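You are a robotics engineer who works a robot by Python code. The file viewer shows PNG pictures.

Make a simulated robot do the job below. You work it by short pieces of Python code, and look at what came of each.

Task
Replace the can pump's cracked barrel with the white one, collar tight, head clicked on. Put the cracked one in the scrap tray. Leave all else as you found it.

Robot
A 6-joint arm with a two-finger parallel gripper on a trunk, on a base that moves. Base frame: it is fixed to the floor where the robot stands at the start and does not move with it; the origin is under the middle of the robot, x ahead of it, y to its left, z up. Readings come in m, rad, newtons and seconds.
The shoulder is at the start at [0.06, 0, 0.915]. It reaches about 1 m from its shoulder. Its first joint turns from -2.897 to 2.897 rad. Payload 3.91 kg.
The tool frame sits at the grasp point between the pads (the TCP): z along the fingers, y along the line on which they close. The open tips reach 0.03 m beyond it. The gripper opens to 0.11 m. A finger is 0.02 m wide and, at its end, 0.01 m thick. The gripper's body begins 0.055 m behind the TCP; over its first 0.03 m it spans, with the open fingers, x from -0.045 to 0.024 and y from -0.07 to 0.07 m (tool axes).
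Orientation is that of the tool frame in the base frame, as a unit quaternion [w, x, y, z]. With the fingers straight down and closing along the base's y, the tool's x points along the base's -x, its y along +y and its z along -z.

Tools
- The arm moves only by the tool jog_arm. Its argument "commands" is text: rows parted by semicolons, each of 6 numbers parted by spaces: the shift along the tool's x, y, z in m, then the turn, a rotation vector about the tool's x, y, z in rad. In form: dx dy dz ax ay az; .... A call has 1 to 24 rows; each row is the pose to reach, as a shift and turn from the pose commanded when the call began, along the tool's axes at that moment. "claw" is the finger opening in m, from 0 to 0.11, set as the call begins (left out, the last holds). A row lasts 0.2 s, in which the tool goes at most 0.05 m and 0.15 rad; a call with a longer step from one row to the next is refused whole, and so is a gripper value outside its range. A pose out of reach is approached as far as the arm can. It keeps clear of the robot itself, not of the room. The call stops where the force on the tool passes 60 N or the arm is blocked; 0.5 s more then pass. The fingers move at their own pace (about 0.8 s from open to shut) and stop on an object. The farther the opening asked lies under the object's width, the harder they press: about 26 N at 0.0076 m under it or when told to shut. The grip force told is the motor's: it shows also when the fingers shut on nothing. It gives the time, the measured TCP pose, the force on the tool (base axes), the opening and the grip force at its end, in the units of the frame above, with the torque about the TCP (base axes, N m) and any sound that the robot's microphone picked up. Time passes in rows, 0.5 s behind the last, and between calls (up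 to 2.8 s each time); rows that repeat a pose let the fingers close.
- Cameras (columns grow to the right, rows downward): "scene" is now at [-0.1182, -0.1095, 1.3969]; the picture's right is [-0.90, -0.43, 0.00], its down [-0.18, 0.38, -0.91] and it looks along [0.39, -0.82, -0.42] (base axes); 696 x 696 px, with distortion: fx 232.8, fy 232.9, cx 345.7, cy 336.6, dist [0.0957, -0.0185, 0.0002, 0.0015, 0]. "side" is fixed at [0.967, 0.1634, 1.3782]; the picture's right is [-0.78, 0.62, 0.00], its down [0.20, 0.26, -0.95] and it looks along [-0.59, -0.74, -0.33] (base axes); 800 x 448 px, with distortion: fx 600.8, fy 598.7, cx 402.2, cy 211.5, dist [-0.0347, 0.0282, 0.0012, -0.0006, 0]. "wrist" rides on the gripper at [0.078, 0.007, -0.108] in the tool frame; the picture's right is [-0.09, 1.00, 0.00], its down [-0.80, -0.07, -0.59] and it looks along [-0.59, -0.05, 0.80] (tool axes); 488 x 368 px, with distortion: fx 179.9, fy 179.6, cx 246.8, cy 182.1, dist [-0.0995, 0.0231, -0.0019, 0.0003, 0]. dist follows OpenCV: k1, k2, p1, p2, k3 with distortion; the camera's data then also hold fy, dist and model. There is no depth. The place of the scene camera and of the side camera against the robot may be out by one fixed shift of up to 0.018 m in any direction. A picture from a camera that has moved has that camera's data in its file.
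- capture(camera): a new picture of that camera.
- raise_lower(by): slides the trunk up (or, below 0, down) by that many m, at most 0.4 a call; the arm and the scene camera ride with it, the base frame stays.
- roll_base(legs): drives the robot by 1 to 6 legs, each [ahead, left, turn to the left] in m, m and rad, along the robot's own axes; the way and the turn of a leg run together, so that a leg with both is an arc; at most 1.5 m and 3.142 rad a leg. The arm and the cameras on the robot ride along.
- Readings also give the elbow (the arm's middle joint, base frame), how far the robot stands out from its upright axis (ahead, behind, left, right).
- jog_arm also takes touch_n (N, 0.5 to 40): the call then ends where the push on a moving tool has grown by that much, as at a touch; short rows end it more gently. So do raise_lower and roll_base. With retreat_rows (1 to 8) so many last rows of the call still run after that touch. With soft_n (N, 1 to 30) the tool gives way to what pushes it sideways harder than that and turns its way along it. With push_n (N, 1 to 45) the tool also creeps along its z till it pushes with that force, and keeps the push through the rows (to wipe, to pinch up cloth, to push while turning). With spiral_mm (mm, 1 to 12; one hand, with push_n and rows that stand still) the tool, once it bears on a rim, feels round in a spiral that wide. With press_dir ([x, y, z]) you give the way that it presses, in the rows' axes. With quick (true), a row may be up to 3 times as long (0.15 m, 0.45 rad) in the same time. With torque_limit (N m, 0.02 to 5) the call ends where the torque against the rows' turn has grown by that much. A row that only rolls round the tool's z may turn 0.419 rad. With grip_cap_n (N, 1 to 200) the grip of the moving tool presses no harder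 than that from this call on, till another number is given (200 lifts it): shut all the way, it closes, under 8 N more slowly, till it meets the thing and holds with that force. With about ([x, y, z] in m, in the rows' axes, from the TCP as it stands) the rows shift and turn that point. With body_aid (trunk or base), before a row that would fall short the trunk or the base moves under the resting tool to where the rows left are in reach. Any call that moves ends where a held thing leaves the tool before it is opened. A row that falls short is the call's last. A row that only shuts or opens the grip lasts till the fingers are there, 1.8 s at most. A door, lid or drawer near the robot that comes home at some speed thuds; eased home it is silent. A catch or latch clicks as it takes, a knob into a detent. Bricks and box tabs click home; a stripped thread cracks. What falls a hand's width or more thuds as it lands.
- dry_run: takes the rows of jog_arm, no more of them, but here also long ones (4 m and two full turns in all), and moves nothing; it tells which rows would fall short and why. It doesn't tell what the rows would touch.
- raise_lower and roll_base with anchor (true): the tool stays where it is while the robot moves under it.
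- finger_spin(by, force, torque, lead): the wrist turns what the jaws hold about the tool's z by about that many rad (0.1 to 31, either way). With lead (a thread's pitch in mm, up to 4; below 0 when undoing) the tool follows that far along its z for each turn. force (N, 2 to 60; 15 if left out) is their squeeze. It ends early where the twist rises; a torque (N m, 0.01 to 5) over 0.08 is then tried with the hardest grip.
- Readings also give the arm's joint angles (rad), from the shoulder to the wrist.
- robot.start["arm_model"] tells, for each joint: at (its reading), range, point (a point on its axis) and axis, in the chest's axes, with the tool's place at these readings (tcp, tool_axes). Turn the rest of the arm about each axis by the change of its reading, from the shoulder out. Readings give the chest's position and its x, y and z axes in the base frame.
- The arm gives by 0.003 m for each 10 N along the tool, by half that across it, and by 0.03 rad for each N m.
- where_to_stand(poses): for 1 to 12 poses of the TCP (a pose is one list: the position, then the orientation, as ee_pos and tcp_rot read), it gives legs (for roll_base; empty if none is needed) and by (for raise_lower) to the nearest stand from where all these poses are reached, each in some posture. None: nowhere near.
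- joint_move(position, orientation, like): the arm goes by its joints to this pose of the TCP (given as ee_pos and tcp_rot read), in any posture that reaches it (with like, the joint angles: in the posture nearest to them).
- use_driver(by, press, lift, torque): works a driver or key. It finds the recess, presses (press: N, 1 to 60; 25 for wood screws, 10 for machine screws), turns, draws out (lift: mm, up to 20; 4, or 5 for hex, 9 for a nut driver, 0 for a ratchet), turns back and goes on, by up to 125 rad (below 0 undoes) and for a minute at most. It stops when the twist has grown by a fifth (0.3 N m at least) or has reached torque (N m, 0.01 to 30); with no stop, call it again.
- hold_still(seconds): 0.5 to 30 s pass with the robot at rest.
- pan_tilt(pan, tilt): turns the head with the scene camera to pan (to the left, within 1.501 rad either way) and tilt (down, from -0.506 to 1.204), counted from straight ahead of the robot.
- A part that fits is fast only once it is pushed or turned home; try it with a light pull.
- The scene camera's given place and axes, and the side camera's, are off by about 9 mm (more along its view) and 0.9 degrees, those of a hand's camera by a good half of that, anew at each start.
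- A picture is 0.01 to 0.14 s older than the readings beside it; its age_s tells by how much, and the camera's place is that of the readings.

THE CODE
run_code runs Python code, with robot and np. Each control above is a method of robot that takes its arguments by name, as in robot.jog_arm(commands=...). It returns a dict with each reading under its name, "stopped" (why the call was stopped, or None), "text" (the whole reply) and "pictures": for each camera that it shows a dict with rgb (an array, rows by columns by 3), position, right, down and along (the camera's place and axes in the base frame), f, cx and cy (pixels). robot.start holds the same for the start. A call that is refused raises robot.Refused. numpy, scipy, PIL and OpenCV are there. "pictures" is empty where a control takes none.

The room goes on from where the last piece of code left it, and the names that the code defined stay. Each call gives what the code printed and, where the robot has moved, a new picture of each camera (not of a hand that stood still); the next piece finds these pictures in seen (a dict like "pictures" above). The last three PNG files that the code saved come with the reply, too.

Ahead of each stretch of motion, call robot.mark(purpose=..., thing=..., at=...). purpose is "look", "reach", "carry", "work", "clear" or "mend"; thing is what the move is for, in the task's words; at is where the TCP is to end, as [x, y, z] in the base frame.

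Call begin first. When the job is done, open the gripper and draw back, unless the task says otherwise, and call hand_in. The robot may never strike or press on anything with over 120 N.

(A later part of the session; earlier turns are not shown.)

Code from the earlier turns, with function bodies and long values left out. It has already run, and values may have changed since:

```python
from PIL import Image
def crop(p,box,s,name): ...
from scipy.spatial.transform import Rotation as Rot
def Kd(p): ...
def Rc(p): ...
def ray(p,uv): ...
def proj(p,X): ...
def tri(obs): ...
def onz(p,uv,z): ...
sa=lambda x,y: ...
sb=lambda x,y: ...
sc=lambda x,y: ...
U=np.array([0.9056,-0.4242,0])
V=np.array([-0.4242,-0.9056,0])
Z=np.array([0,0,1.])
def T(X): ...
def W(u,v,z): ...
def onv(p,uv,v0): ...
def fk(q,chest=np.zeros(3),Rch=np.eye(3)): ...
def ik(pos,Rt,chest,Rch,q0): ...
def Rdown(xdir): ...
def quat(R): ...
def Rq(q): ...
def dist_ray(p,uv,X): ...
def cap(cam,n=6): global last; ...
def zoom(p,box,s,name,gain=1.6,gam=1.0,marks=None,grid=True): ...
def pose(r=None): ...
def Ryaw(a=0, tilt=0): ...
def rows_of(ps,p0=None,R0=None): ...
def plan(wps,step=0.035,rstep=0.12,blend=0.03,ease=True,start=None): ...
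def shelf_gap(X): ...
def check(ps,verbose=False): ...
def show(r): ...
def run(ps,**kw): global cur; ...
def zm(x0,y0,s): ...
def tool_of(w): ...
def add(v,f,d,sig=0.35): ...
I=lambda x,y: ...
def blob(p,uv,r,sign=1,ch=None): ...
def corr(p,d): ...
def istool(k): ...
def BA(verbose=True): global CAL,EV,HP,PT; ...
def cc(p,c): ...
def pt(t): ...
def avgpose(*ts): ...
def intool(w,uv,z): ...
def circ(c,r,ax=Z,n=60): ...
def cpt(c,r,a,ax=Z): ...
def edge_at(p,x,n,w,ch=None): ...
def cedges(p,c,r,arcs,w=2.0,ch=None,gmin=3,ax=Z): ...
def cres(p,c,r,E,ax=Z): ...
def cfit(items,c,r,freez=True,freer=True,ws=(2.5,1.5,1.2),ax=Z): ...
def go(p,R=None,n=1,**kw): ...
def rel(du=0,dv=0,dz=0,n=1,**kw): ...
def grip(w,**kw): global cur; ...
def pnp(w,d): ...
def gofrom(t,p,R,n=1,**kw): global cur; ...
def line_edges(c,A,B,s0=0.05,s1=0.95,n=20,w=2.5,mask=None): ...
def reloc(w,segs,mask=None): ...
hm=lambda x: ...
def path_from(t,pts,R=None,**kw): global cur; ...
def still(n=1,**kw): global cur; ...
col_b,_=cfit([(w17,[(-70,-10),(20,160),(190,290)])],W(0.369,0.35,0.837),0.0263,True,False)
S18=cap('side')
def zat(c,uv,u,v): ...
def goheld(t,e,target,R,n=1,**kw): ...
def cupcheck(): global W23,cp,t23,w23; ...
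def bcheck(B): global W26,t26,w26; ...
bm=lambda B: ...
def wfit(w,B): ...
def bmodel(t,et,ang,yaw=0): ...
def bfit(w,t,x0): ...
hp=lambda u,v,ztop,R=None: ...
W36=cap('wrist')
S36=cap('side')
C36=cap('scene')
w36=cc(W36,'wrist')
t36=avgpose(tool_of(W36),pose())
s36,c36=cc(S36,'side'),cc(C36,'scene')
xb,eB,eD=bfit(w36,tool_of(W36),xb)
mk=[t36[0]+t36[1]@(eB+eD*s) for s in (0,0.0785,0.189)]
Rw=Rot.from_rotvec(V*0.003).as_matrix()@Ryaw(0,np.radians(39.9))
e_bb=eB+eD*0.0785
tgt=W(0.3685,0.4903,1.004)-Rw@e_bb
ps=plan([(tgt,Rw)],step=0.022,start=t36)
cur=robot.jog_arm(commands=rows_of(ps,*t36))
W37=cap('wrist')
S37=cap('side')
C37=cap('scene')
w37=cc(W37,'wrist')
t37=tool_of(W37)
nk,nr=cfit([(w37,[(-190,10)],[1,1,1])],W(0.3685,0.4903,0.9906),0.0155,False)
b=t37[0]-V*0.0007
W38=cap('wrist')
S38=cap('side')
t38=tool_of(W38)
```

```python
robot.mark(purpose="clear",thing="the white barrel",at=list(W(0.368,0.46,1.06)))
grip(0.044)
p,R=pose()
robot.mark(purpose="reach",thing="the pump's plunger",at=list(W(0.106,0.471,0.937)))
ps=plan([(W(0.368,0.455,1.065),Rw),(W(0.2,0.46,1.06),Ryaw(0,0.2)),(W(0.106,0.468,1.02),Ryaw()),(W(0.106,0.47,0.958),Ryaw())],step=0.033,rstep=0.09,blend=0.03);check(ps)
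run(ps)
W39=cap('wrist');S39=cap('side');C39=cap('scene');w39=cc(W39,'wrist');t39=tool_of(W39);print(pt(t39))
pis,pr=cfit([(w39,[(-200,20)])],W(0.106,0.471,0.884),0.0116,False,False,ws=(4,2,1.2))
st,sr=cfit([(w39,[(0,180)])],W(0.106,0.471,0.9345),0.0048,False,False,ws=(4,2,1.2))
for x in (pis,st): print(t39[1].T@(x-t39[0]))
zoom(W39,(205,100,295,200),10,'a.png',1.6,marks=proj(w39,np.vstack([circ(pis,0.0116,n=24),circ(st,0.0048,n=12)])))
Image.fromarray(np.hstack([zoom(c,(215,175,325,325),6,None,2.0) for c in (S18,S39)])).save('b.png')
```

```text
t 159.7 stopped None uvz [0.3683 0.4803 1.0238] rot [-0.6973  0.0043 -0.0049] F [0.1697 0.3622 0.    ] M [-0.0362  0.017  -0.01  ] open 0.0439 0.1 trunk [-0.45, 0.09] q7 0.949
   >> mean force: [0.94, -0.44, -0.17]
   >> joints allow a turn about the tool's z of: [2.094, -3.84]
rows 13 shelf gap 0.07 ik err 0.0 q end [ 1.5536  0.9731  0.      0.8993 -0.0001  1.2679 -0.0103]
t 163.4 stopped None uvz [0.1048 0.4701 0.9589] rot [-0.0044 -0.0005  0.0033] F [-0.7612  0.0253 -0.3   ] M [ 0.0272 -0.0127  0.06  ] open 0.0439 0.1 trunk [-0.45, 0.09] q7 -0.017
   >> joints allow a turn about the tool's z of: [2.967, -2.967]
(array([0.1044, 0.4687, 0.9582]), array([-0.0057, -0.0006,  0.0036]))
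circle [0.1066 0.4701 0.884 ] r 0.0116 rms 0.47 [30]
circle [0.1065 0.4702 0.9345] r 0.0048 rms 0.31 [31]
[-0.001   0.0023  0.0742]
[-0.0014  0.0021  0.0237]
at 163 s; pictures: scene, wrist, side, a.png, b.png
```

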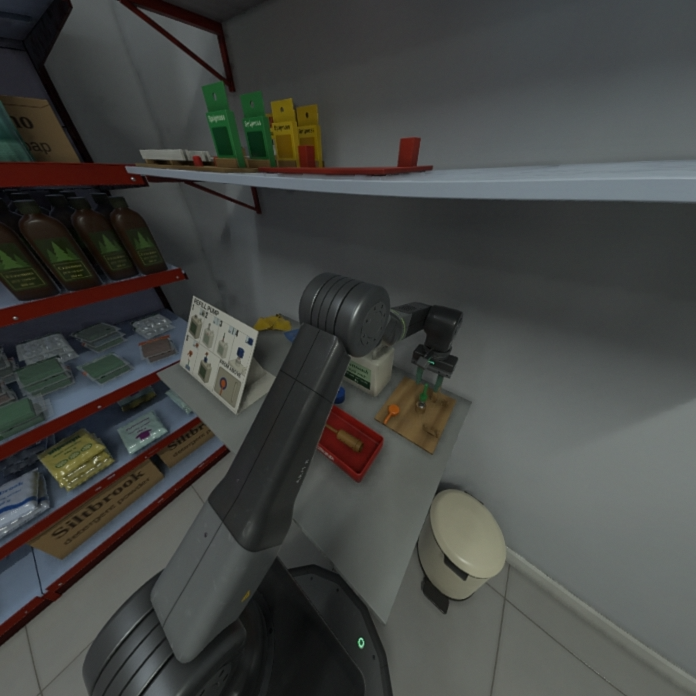

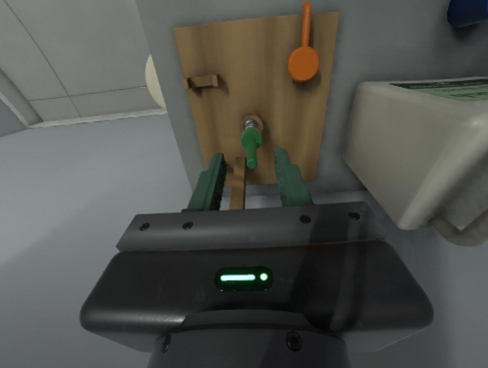

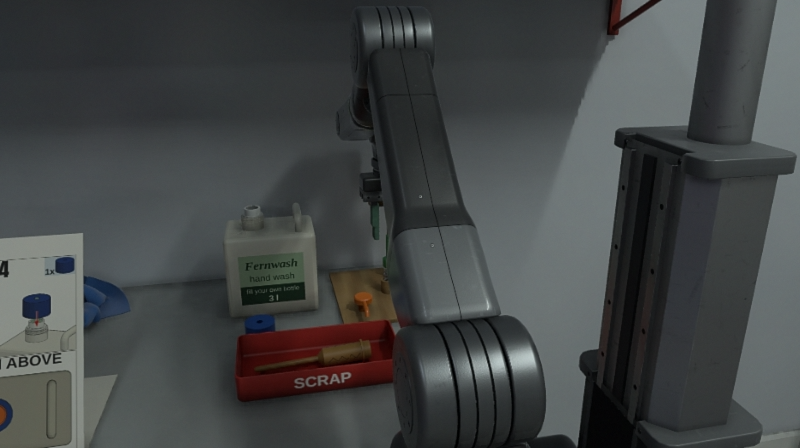

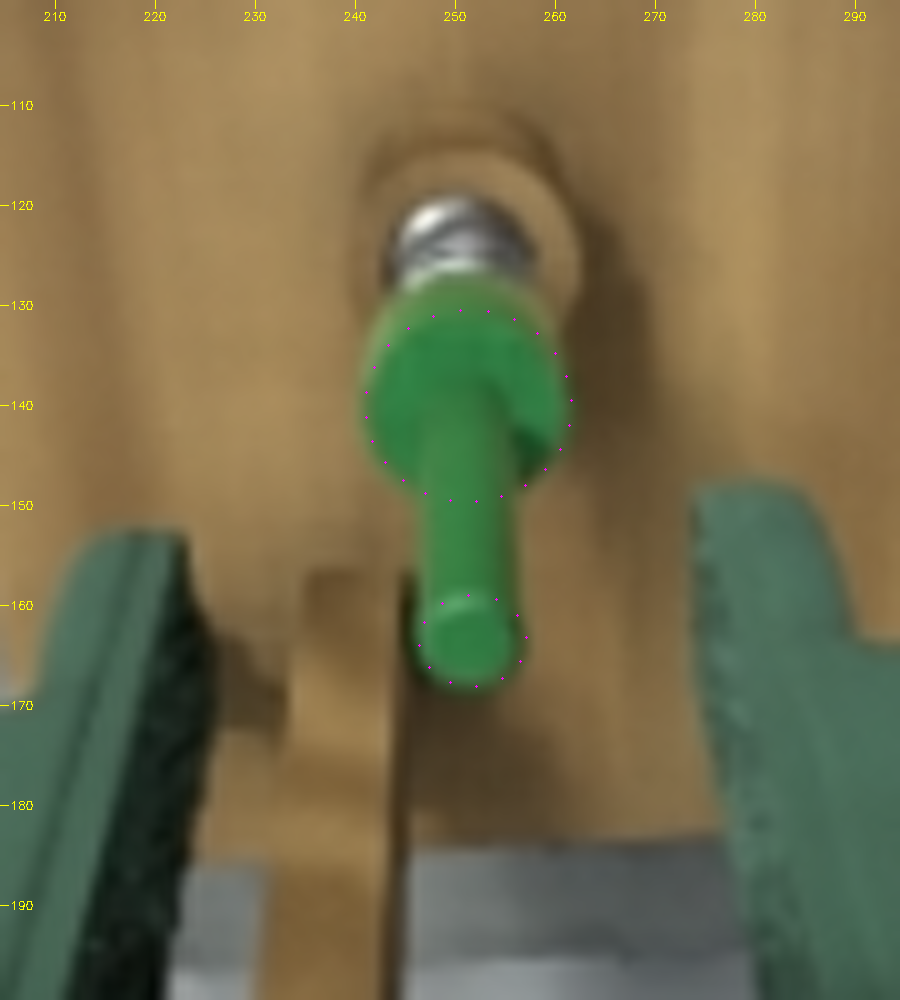

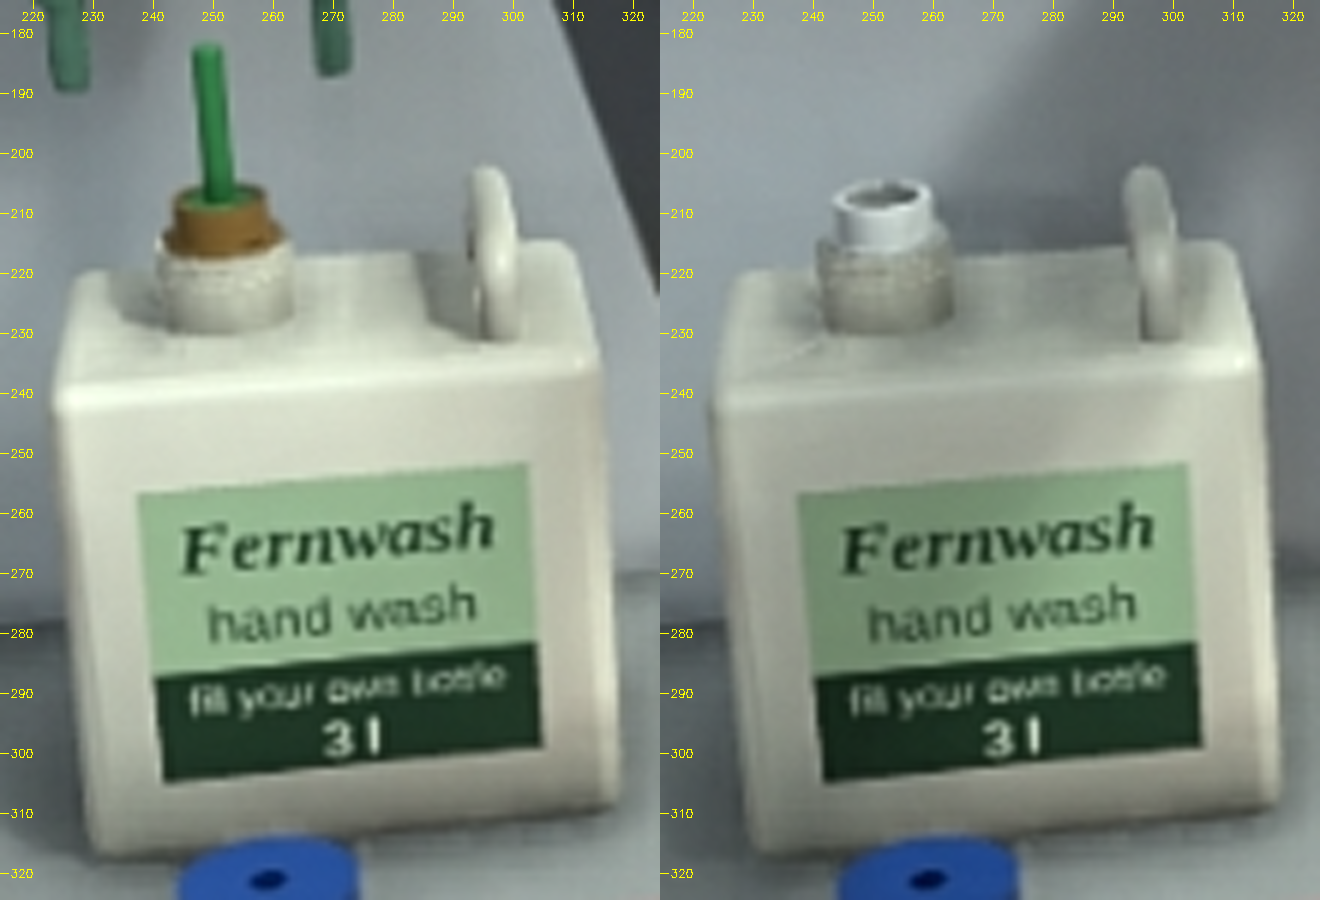

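```python
tg_=(pis+st)/2-U*0.0004;tg_[2]=0.9375
gofrom(t39,tg_,Ryaw(),2,claw=0.022)
W40=cap('wrist',3);w40=cc(W40,'wrist');t40=tool_of(W40)
st,sr=cfit([(w40,[(0,180)])],W(0.1063,0.4703,0.9345),0.0048,False,False,ws=(4,2,1.2));d=t40[1].T@(st-t40[0]);print(d)
if abs(d[0])<0.005 and abs(d[1])<0.004:
    path_from(t40,[t40[0]+t40[1]@np.array([0,0.75*(d[1]-0.0001),0])]*2,claw=0.0)
    if cur['gripper_force']>15 and cur['opening']>0.007:
        robot.mark(purpose="carry",thing="the pump's plunger",at=list(W(0.3685,0.4903,1.058)))
        rel(dz=0.035,n=7,touch_n=3)
W41=cap('wrist');C41=cap('scene');w41=cc(W41,'wrist');t41=tool_of(W41);print(pt(t41))
zoom(W41,(205,100,295,200),10,'a.png',1.6)
Image.fromarray(np.hstack([zoom(c,(365,325,475,465),6,None,1.8) for c in (C39,C41)])).save('b.png')
```

```text
t 164.4 stopped None uvz [0.1081 0.4717 0.9388] rot [ 0.0066 -0.0029  0.0033] F [ 0.3084  0.1868 -0.1   ] M [-0.0127 -0.0272  0.01  ] open 0.022 0.1 trunk [-0.45, 0.09] q7 -0.009
   >> joints allow a turn about the tool's z of: [2.967, -2.967]
circle [0.1052 0.4709 0.9345] r 0.0048 rms 0.36 [29]
[-0.0001 -0.001   0.0041]
t 165.6 stopped None uvz [0.1078 0.4714 0.9389] rot [ 0.0066 -0.0029  0.0033] F [ 0.   0.  -0.5] M [-0.0181  0.0085 -0.01  ] open 0.0088 26.0 trunk [-0.45, 0.09] q7 -0.01
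   >> joints allow a turn about the tool's z of: [2.967, -2.967]
t 168.0 stopped None uvz [0.1069 0.4731 0.971 ] rot [ 0.0066 -0.0029  0.0033] F [-0.1868  0.3084 -0.7   ] M [-0.0266 -0.0096 -0.03  ] open 0.0088 26.3 trunk [-0.45, 0.09] q7 -0.012
   >> joints allow a turn about the tool's z of: [2.967, -2.967]
(array([0.1054, 0.4719, 0.9715]), array([ 0.0075, -0.004 ,  0.0023]))
at 168 s; pictures: scene, wrist, side, a.png, b.png
```

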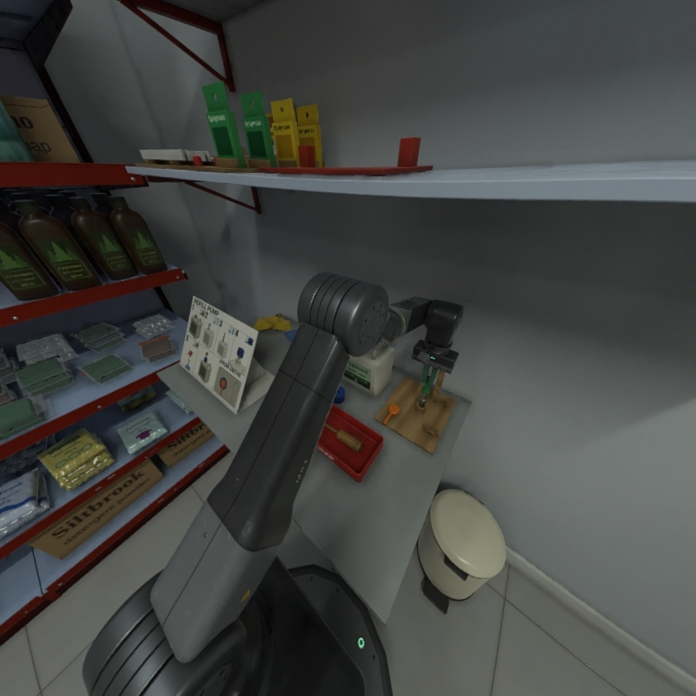

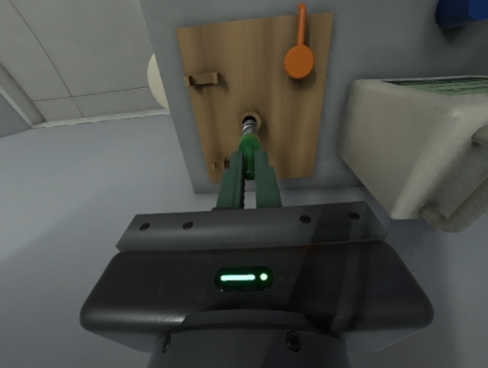

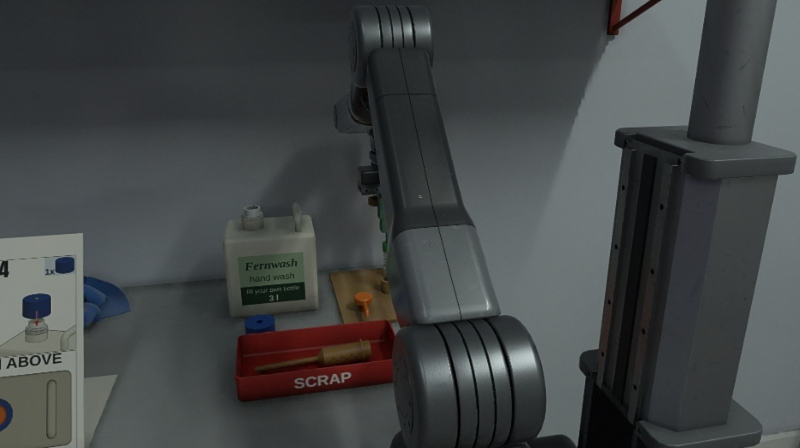

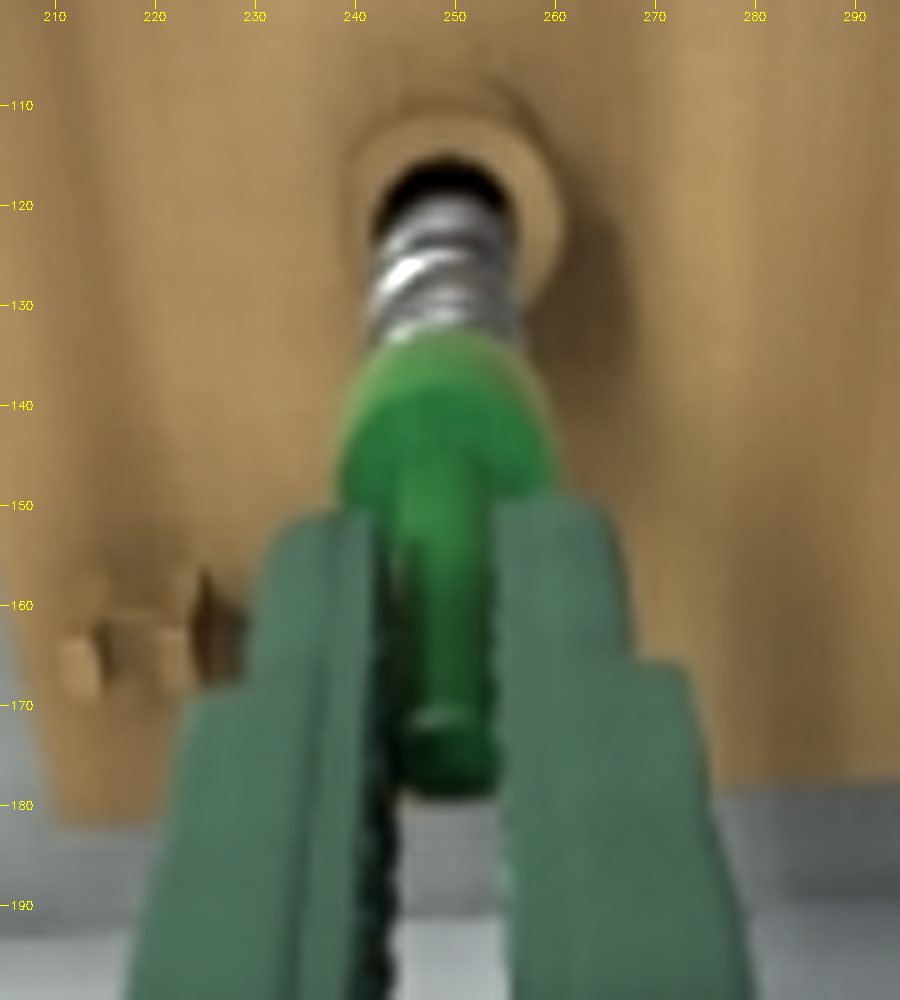

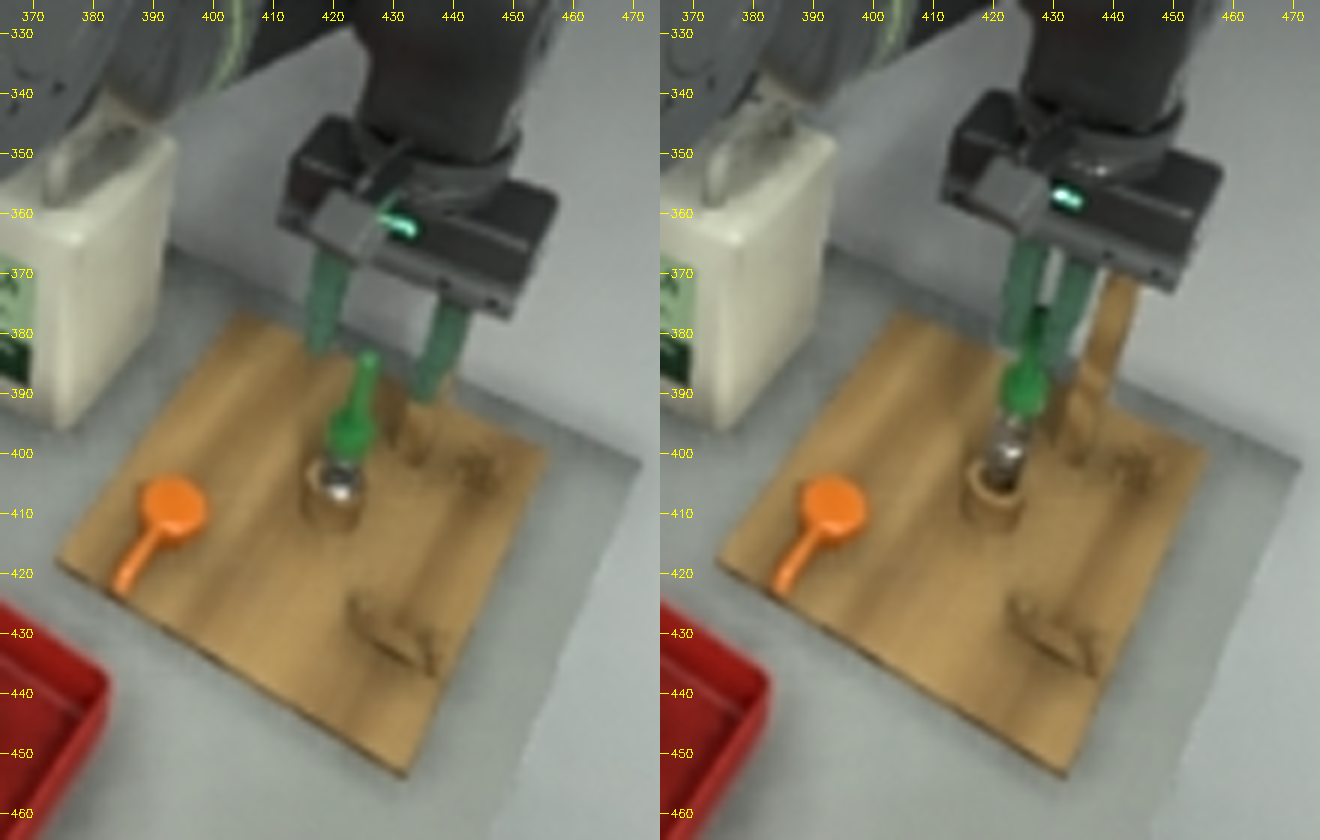

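```python
def plfit(w,t,z0=0.003):
    o=[]
    for z,r,a,ch in [(z0,0.0048,[(40,140)],None),(z0+0.05,0.0116,[(-175,-5)],None),(z0+0.1245,0.0092,[(-150,-40)],[-1,-1,-1])]:
        c,_=cfit([(w,a,ch)],t[0]+t[1]@np.array([-0.001,0,z]),r,False,False,ws=(1.5,1.2));o.append(t[1].T@(c-t[0]))
    print(np.array(o));return np.array(o)
pl=plfit(w41,t41)
lean=np.polyfit(pl[:,2],pl[:,0],1)[0];print('lean',lean)
Rp=Ryaw(0,lean*0.8)
tgt=W(0.3682,0.4903,1.018)-Rp@pl[2]
p,R=pose()
ps=plan([(W(0.125,0.468,1.08),Rp),(W(0.2,0.472,1.148),Rp),(tgt,Rp)],step=0.035,blend=0.05);check(ps)
run(ps)
W42=cap('wrist');S42=cap('side');C42=cap('scene');w42=cc(W42,'wrist');t42=tool_of(W42);print(pt(t42))
bh,br=cfit([(w42,[(-185,0)],[1,1,1])],W(0.3682,0.4903,1.006),0.0116,False,False);print('bore in tool',t42[1].T@(bh-t42[0]))
ta=avgpose(t42,pose());mk=[ta[0]+ta[1]@e for e in pl]
zoom(W42,(220,95,280,155),14,'a.png',1.6,marks=proj(w42,circ(bh,0.0116,n=24)))
zoom(S42,(225,125,280,235),9,'b.png',2.0,marks=proj(cc(S42,'side'),mk))
zoom(C42,(335,295,385,355),14,'c.png',1.8,marks=proj(cc(C42,'scene'),mk))
```

```text
circle [0.1057 0.4713 0.9685] r 0.0048 rms 0.16 [17]
circle [0.1051 0.4721 0.9185] r 0.0116 rms 0.29 [27]
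circle [0.1051 0.4736 0.844 ] r 0.0092 rms 0.23 [19]
[[ 0.0005  0.0004  0.003 ]
 [-0.0006 -0.0001  0.053 ]
 [-0.0027  0.0002  0.1275]]
lean -0.025747151364965852
rows 12 shelf gap 0.032 ik err 0.0 q end [1.1779 1.0235 0.     0.2674 0.006  1.8687 0.3671]
t 171.6 stopped None uvz [0.3684 0.4876 1.1464] rot [ 0.0172 -0.0009 -0.0039] F [-1.1968 -0.4333  0.2   ] M [ 0.0181 -0.0085 -0.04  ] open 0.0088 25.8 trunk [-0.45, 0.09] q7 0.372
   >> joints allow a turn about the tool's z of: [2.618, -3.316]
(array([0.3667, 0.4878, 1.148 ]), array([ 0.0187, -0.0031, -0.0047]))
circle [0.366  0.4904 1.006 ] r 0.0116 rms 0.14 [31]
bore in tool [-0.0053 -0.0002  0.1419]
at 172 s; pictures: scene, wrist, side, a.png, b.png, c.png
```

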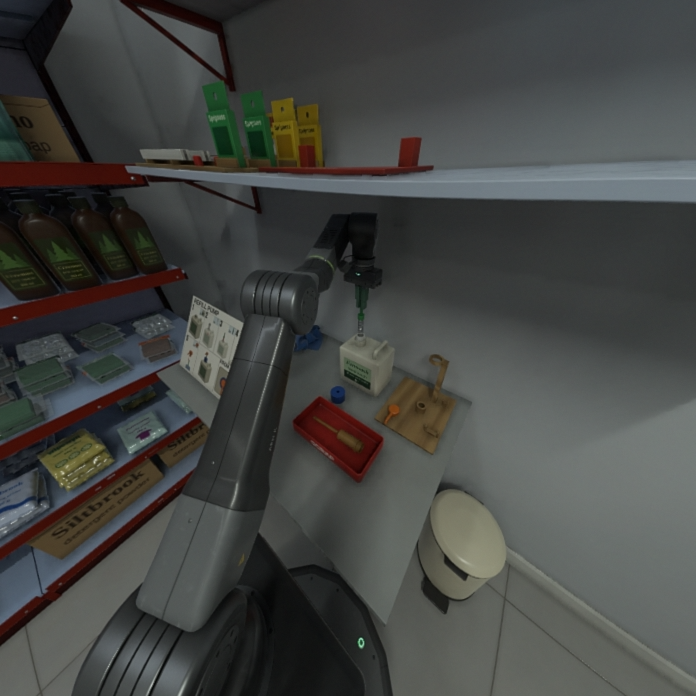

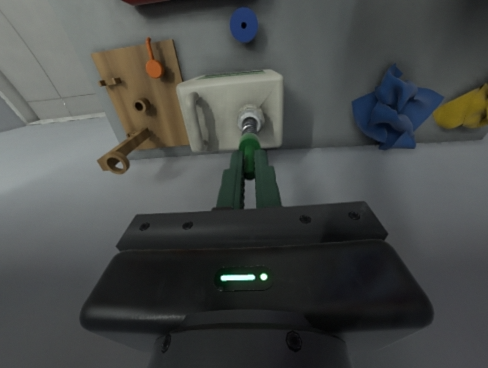

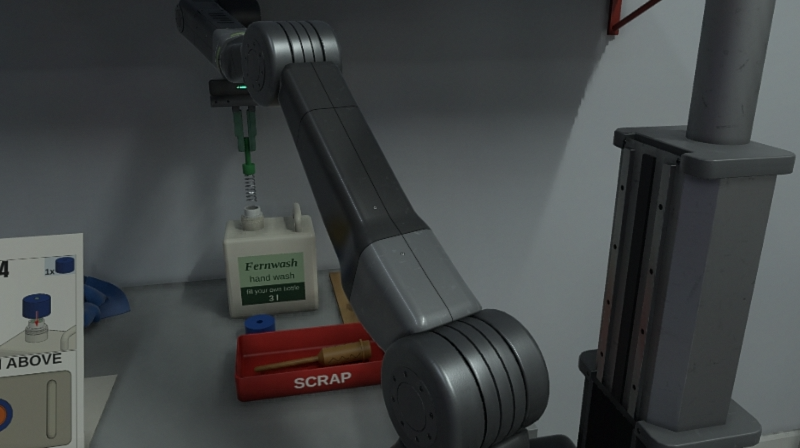

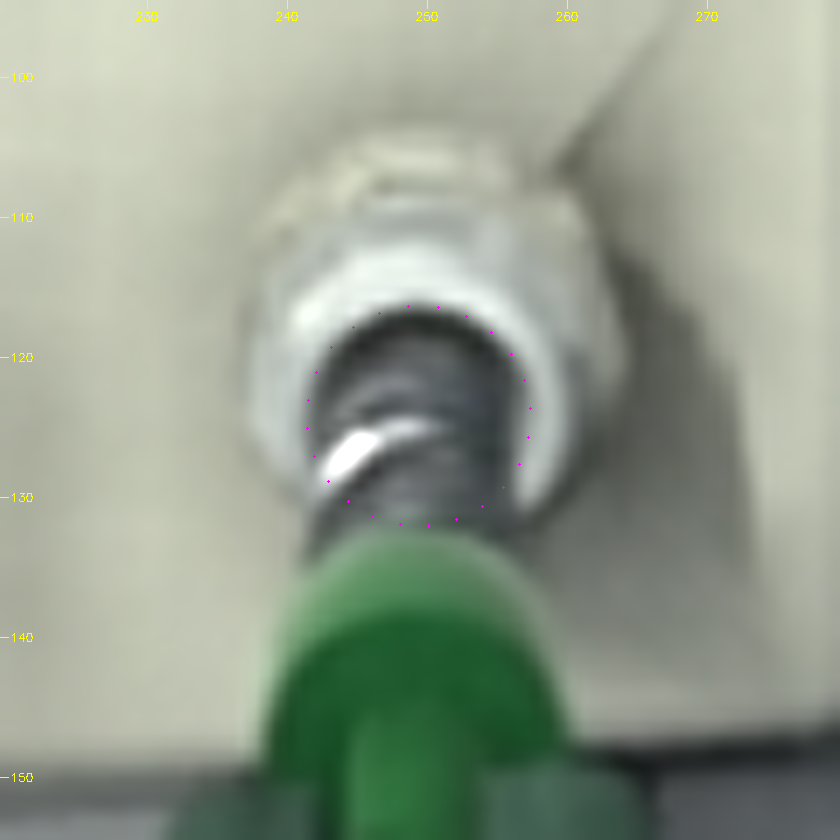

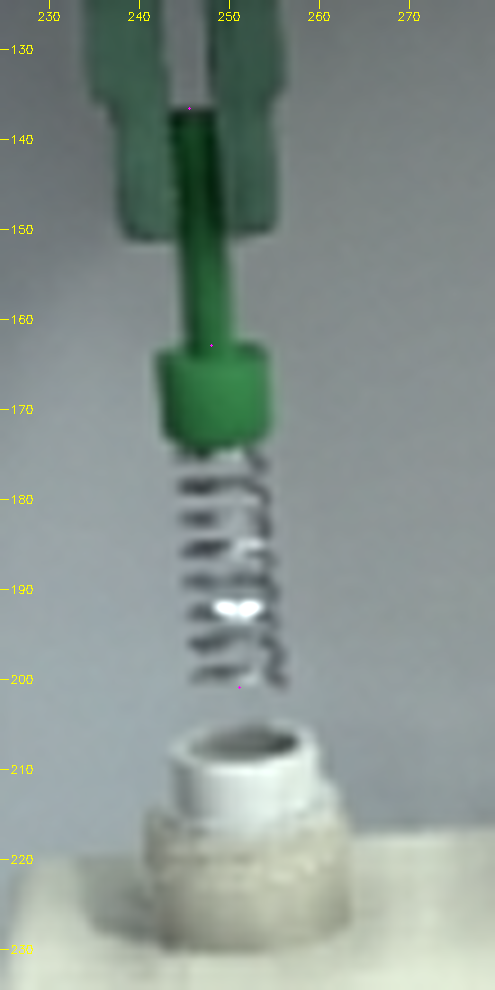

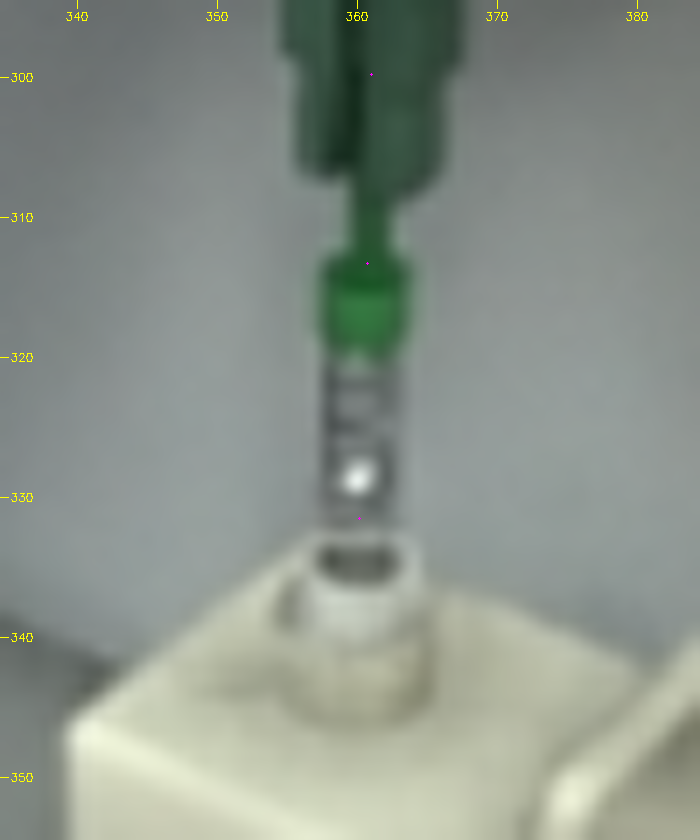

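```python
b=t42[0]+V*0.002
path_from(t42,[b-Z*d for d in [0.005,0.012,0.02,0.032,0.044,0.056,0.064]],touch_n=3)
W43=cap('wrist');S43=cap('side');w43=cc(W43,'wrist');t43=tool_of(W43);print(pt(t43))
bh,br=cfit([(w43,[(-150,-30)],[1,1,1])],W(0.3675,0.4903,1.006),0.0116,False,False,ws=(2,1.2));print('bore in tool',t43[1].T@(bh-t43[0]))
zoom(W43,(220,105,280,165),14,'a.png',1.6,marks=proj(w43,circ(bh,0.0116,n=24)))
zoom(S43,(225,155,280,235),12,'b.png',2.0)
```

```text
t 174.6 stopped None uvz [0.3675 0.4893 1.0828] rot [ 0.0183 -0.0026 -0.0039] F [ 0.2178  0.2293 -0.3   ] M [ 0.0175  0.0139 -0.05  ] open 0.0088 26.2 trunk [-0.45, 0.09] q7 0.368
   >> joints allow a turn about the tool's z of: [2.618, -3.316]
(array([0.3666, 0.4891, 1.0811]), array([ 0.0194, -0.0025, -0.0068]))
circle [0.368  0.4884 1.006 ] r 0.0116 rms 0.08 [18]
bore in tool [-0.0007  0.0016  0.0751]
at 175 s; pictures: scene, wrist, side, a.png, b.png
```

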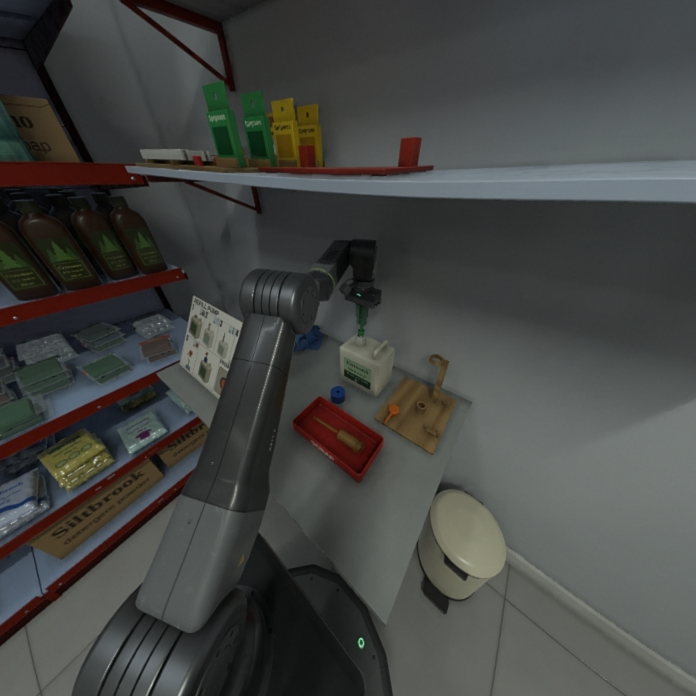

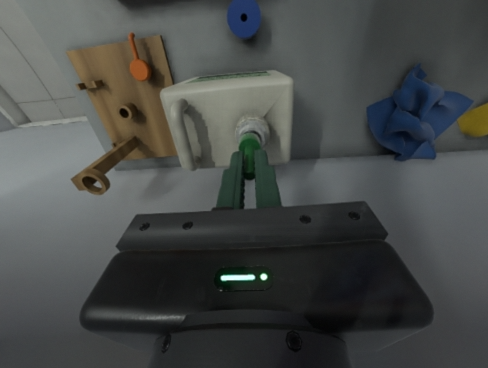

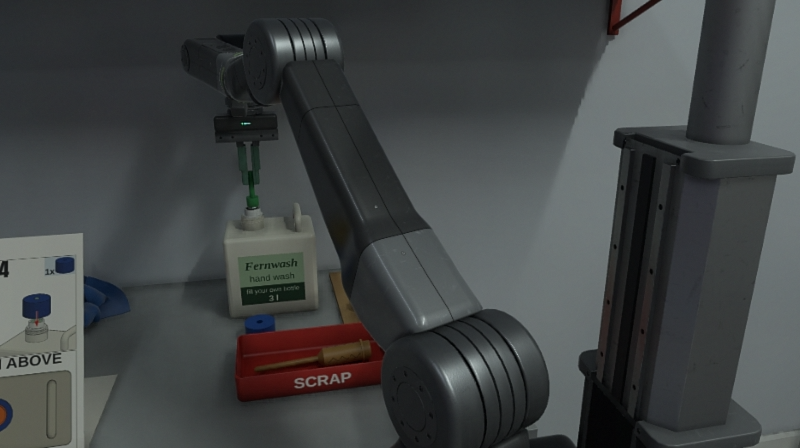

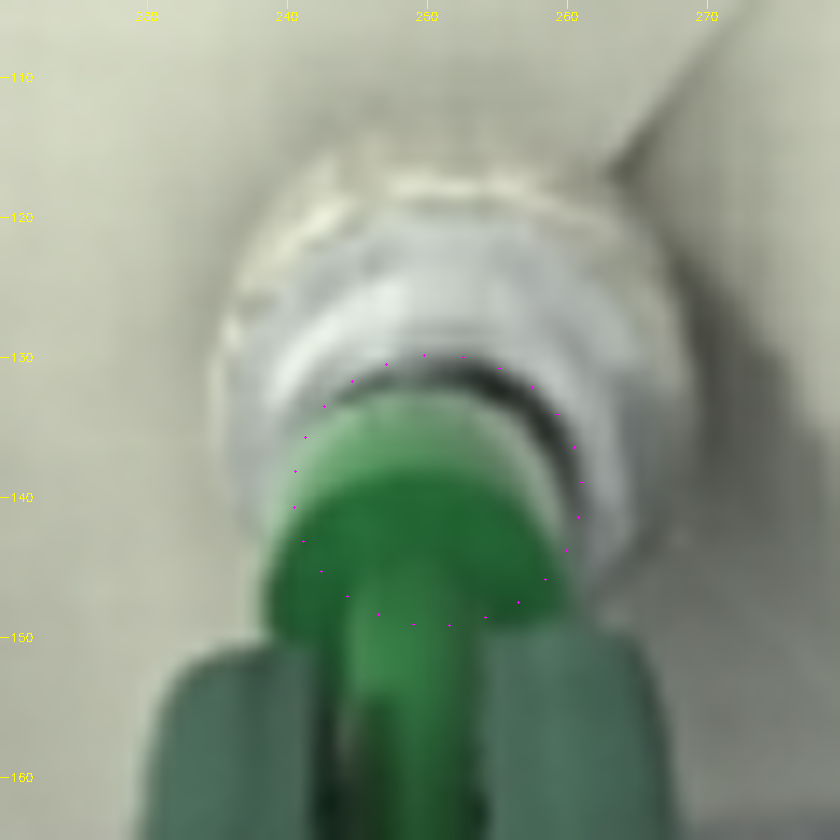

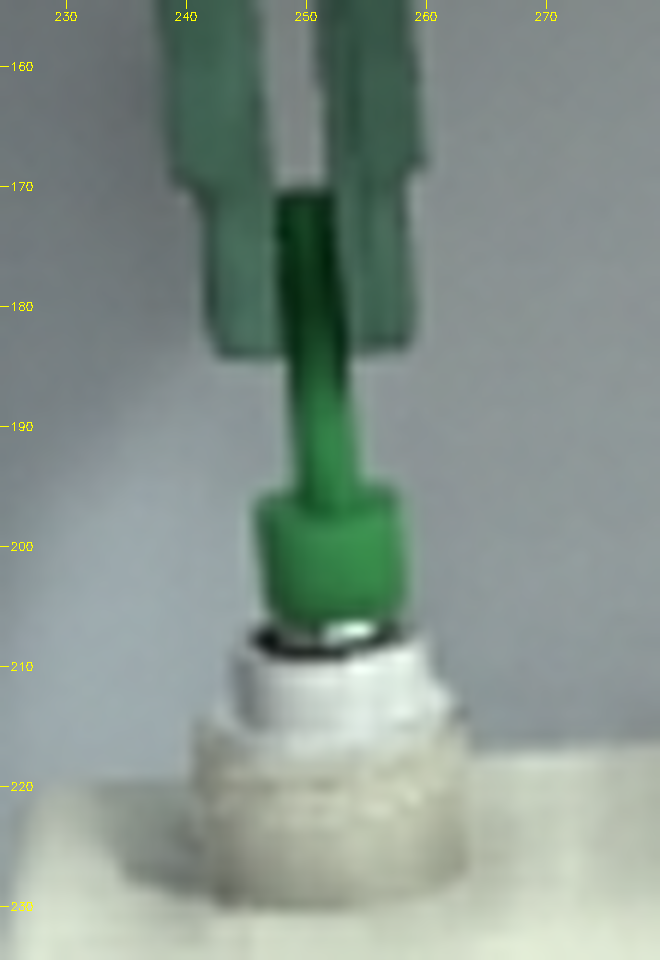

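```python
b=t43[0]+U*0.0014
path_from(t43,[b-Z*d for d in [0.001,0.004,0.008,0.012,0.016,0.02,0.023,0.026]],touch_n=3)
W44=cap('wrist');S44=cap('side');w44=cc(W44,'wrist');t44=tool_of(W44);print(pt(t44))
zoom(W44,(220,105,280,165),14,'a.png',1.6)
zoom(S44,(225,155,280,235),12,'b.png',2.0)
```

```text
t 176.8 stopped stopped in row 8: the force on the tool changed by as much as was asked; the commanded pose now lies on the row's line, as far along as the tool got uvz [0.3691 0.4922 1.0605] rot [ 0.0161  0.0008 -0.0056] F [0.3027 0.4104 0.6   ] M [-0.0331  0.0707  0.03  ] open 0.0088 25.8 trunk [-0.45, 0.09] q7 0.37
   >> joints allow a turn about the tool's z of: [2.618, -3.316]
   >> stopped in row 8: the force on the tool changed by as much as was asked; the commanded pose now lies on the row's line, as far along as the tool got
(array([0.3689, 0.4903, 1.0581]), array([ 0.0167, -0.001 , -0.0063]))
at 177 s; pictures: scene, wrist, side, a.png, b.png
```

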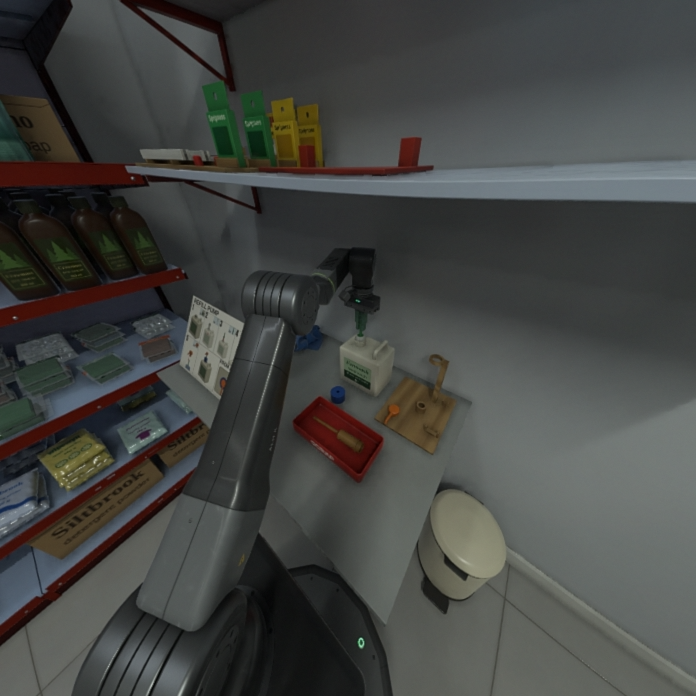

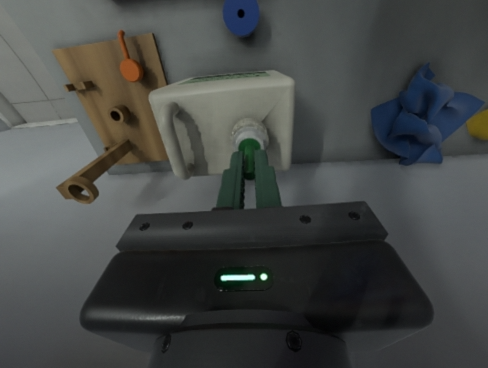

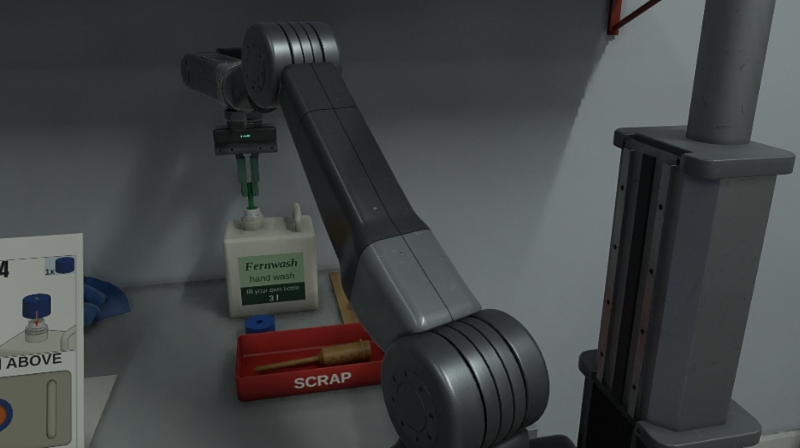

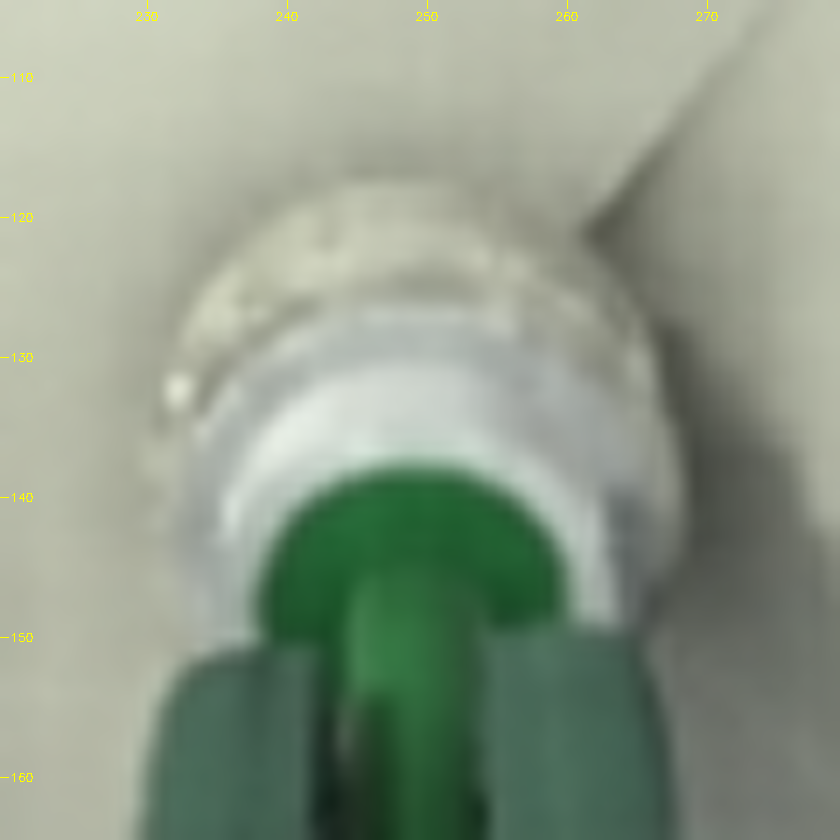

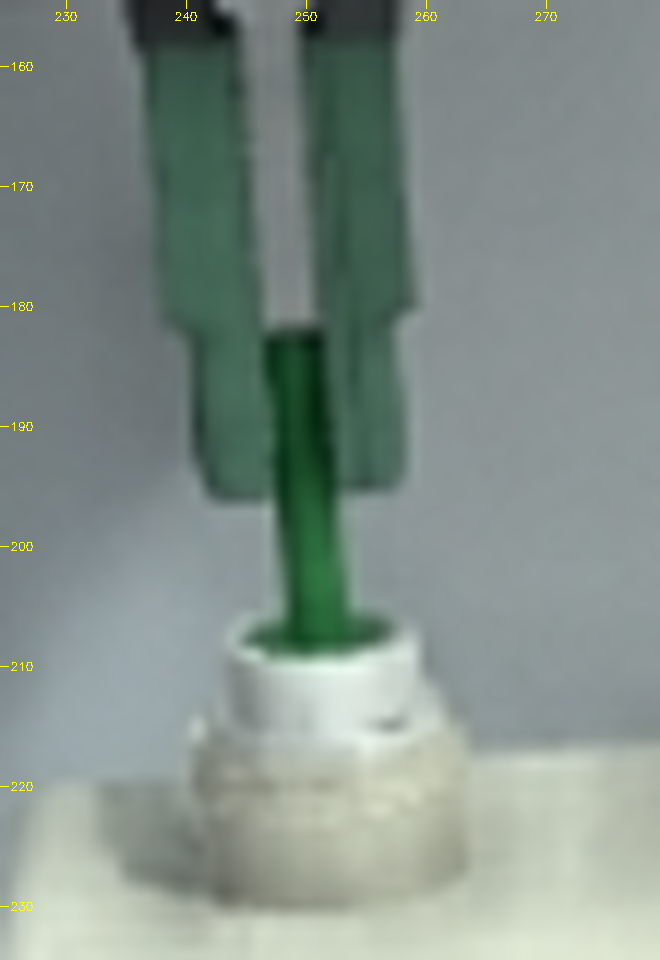

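```python
robot.mark(purpose="clear",thing="the pump's plunger",at=list(W(0.3685,0.42,1.06)))
grip(0.068)
W45=cap('wrist');S45=cap('side');w45=cc(W45,'wrist');t45=tool_of(W45);r45=cur;print(pt(t45))
pis45,_=cfit([(w45,[(-230,50)])],W(0.3687,0.49,1.0055),0.0116,False,False)
st45,_=cfit([(w45,[(0,180)])],W(0.3687,0.49,1.0555),0.0048,False,False)
robot.mark(purpose="reach",thing="the collar",at=list(W(0.3685,0.35,0.841)))
ps=plan([(W(0.3685,0.35,1.065),Ryaw()),(W(0.3685,0.35,0.872),Ryaw())],step=0.04,blend=0.06);check(ps)
run(ps)
W46=cap('wrist');S46=cap('side');C46=cap('scene');w46=cc(W46,'wrist');t46=tool_of(W46);print(pt(t46))
cb,_=cfit([(w46,[(0,354)])],col_b,0.0263,False,False,ws=(4,2,1.2));print(t46[1].T@(cb-t46[0]))
zoom(W45,(205,100,295,200),9,'a.png',1.6,marks=proj(w45,np.vstack([circ(pis45,0.0116,n=24),circ(st45,0.0048,n=12)])))
zoom(W46,(190,100,310,200),8,'b.png',1.8,marks=proj(w46,circ(cb,0.0263)))
```

```text
t 177.8 stopped None uvz [0.3695 0.4897 1.0611] rot [ 0.0183 -0.0026 -0.0056] F [ 0.1387 -0.1754  0.8   ] M [ 0.0139 -0.0175 -0.01  ] open 0.0683 0.1 trunk [-0.45, 0.09] q7 0.372
   >> mean force: [-0.04, -0.04, 0.21]
   >> joints allow a turn about the tool's z of: [2.618, -3.316]
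(array([0.3679, 0.4888, 1.0587]), array([ 0.0201, -0.0033, -0.0067]))
circle [0.3678 0.4889 1.0055] r 0.0116 rms 0.12 [47]
circle [0.3688 0.4876 1.0555] r 0.0048 rms 0.35 [29]
rows 10 shelf gap 0.088 ik err 0.0 q end [ 1.0848  0.9111  0.      1.3172 -0.001   0.9117  0.4591]
t 180.2 stopped None uvz [0.3669 0.3508 0.8721] rot [-0.0021  0.0034  0.0033] F [-0.235   0.4414 -1.1   ] M [-0.0218 -0.0229 -0.01  ] open 0.0683 0.1 trunk [-0.45, 0.09] q7 0.445
   >> joints allow a turn about the tool's z of: [2.443, -3.316]
(array([0.3653, 0.3522, 0.8718]), array([-0.0051,  0.0012,  0.0044]))
circle [0.3671 0.3502 0.8364] r 0.0263 rms 0.19 [60]
[0.0022 0.0018 0.0354]
at 180 s; pictures: scene, wrist, side, a.png, b.png
```

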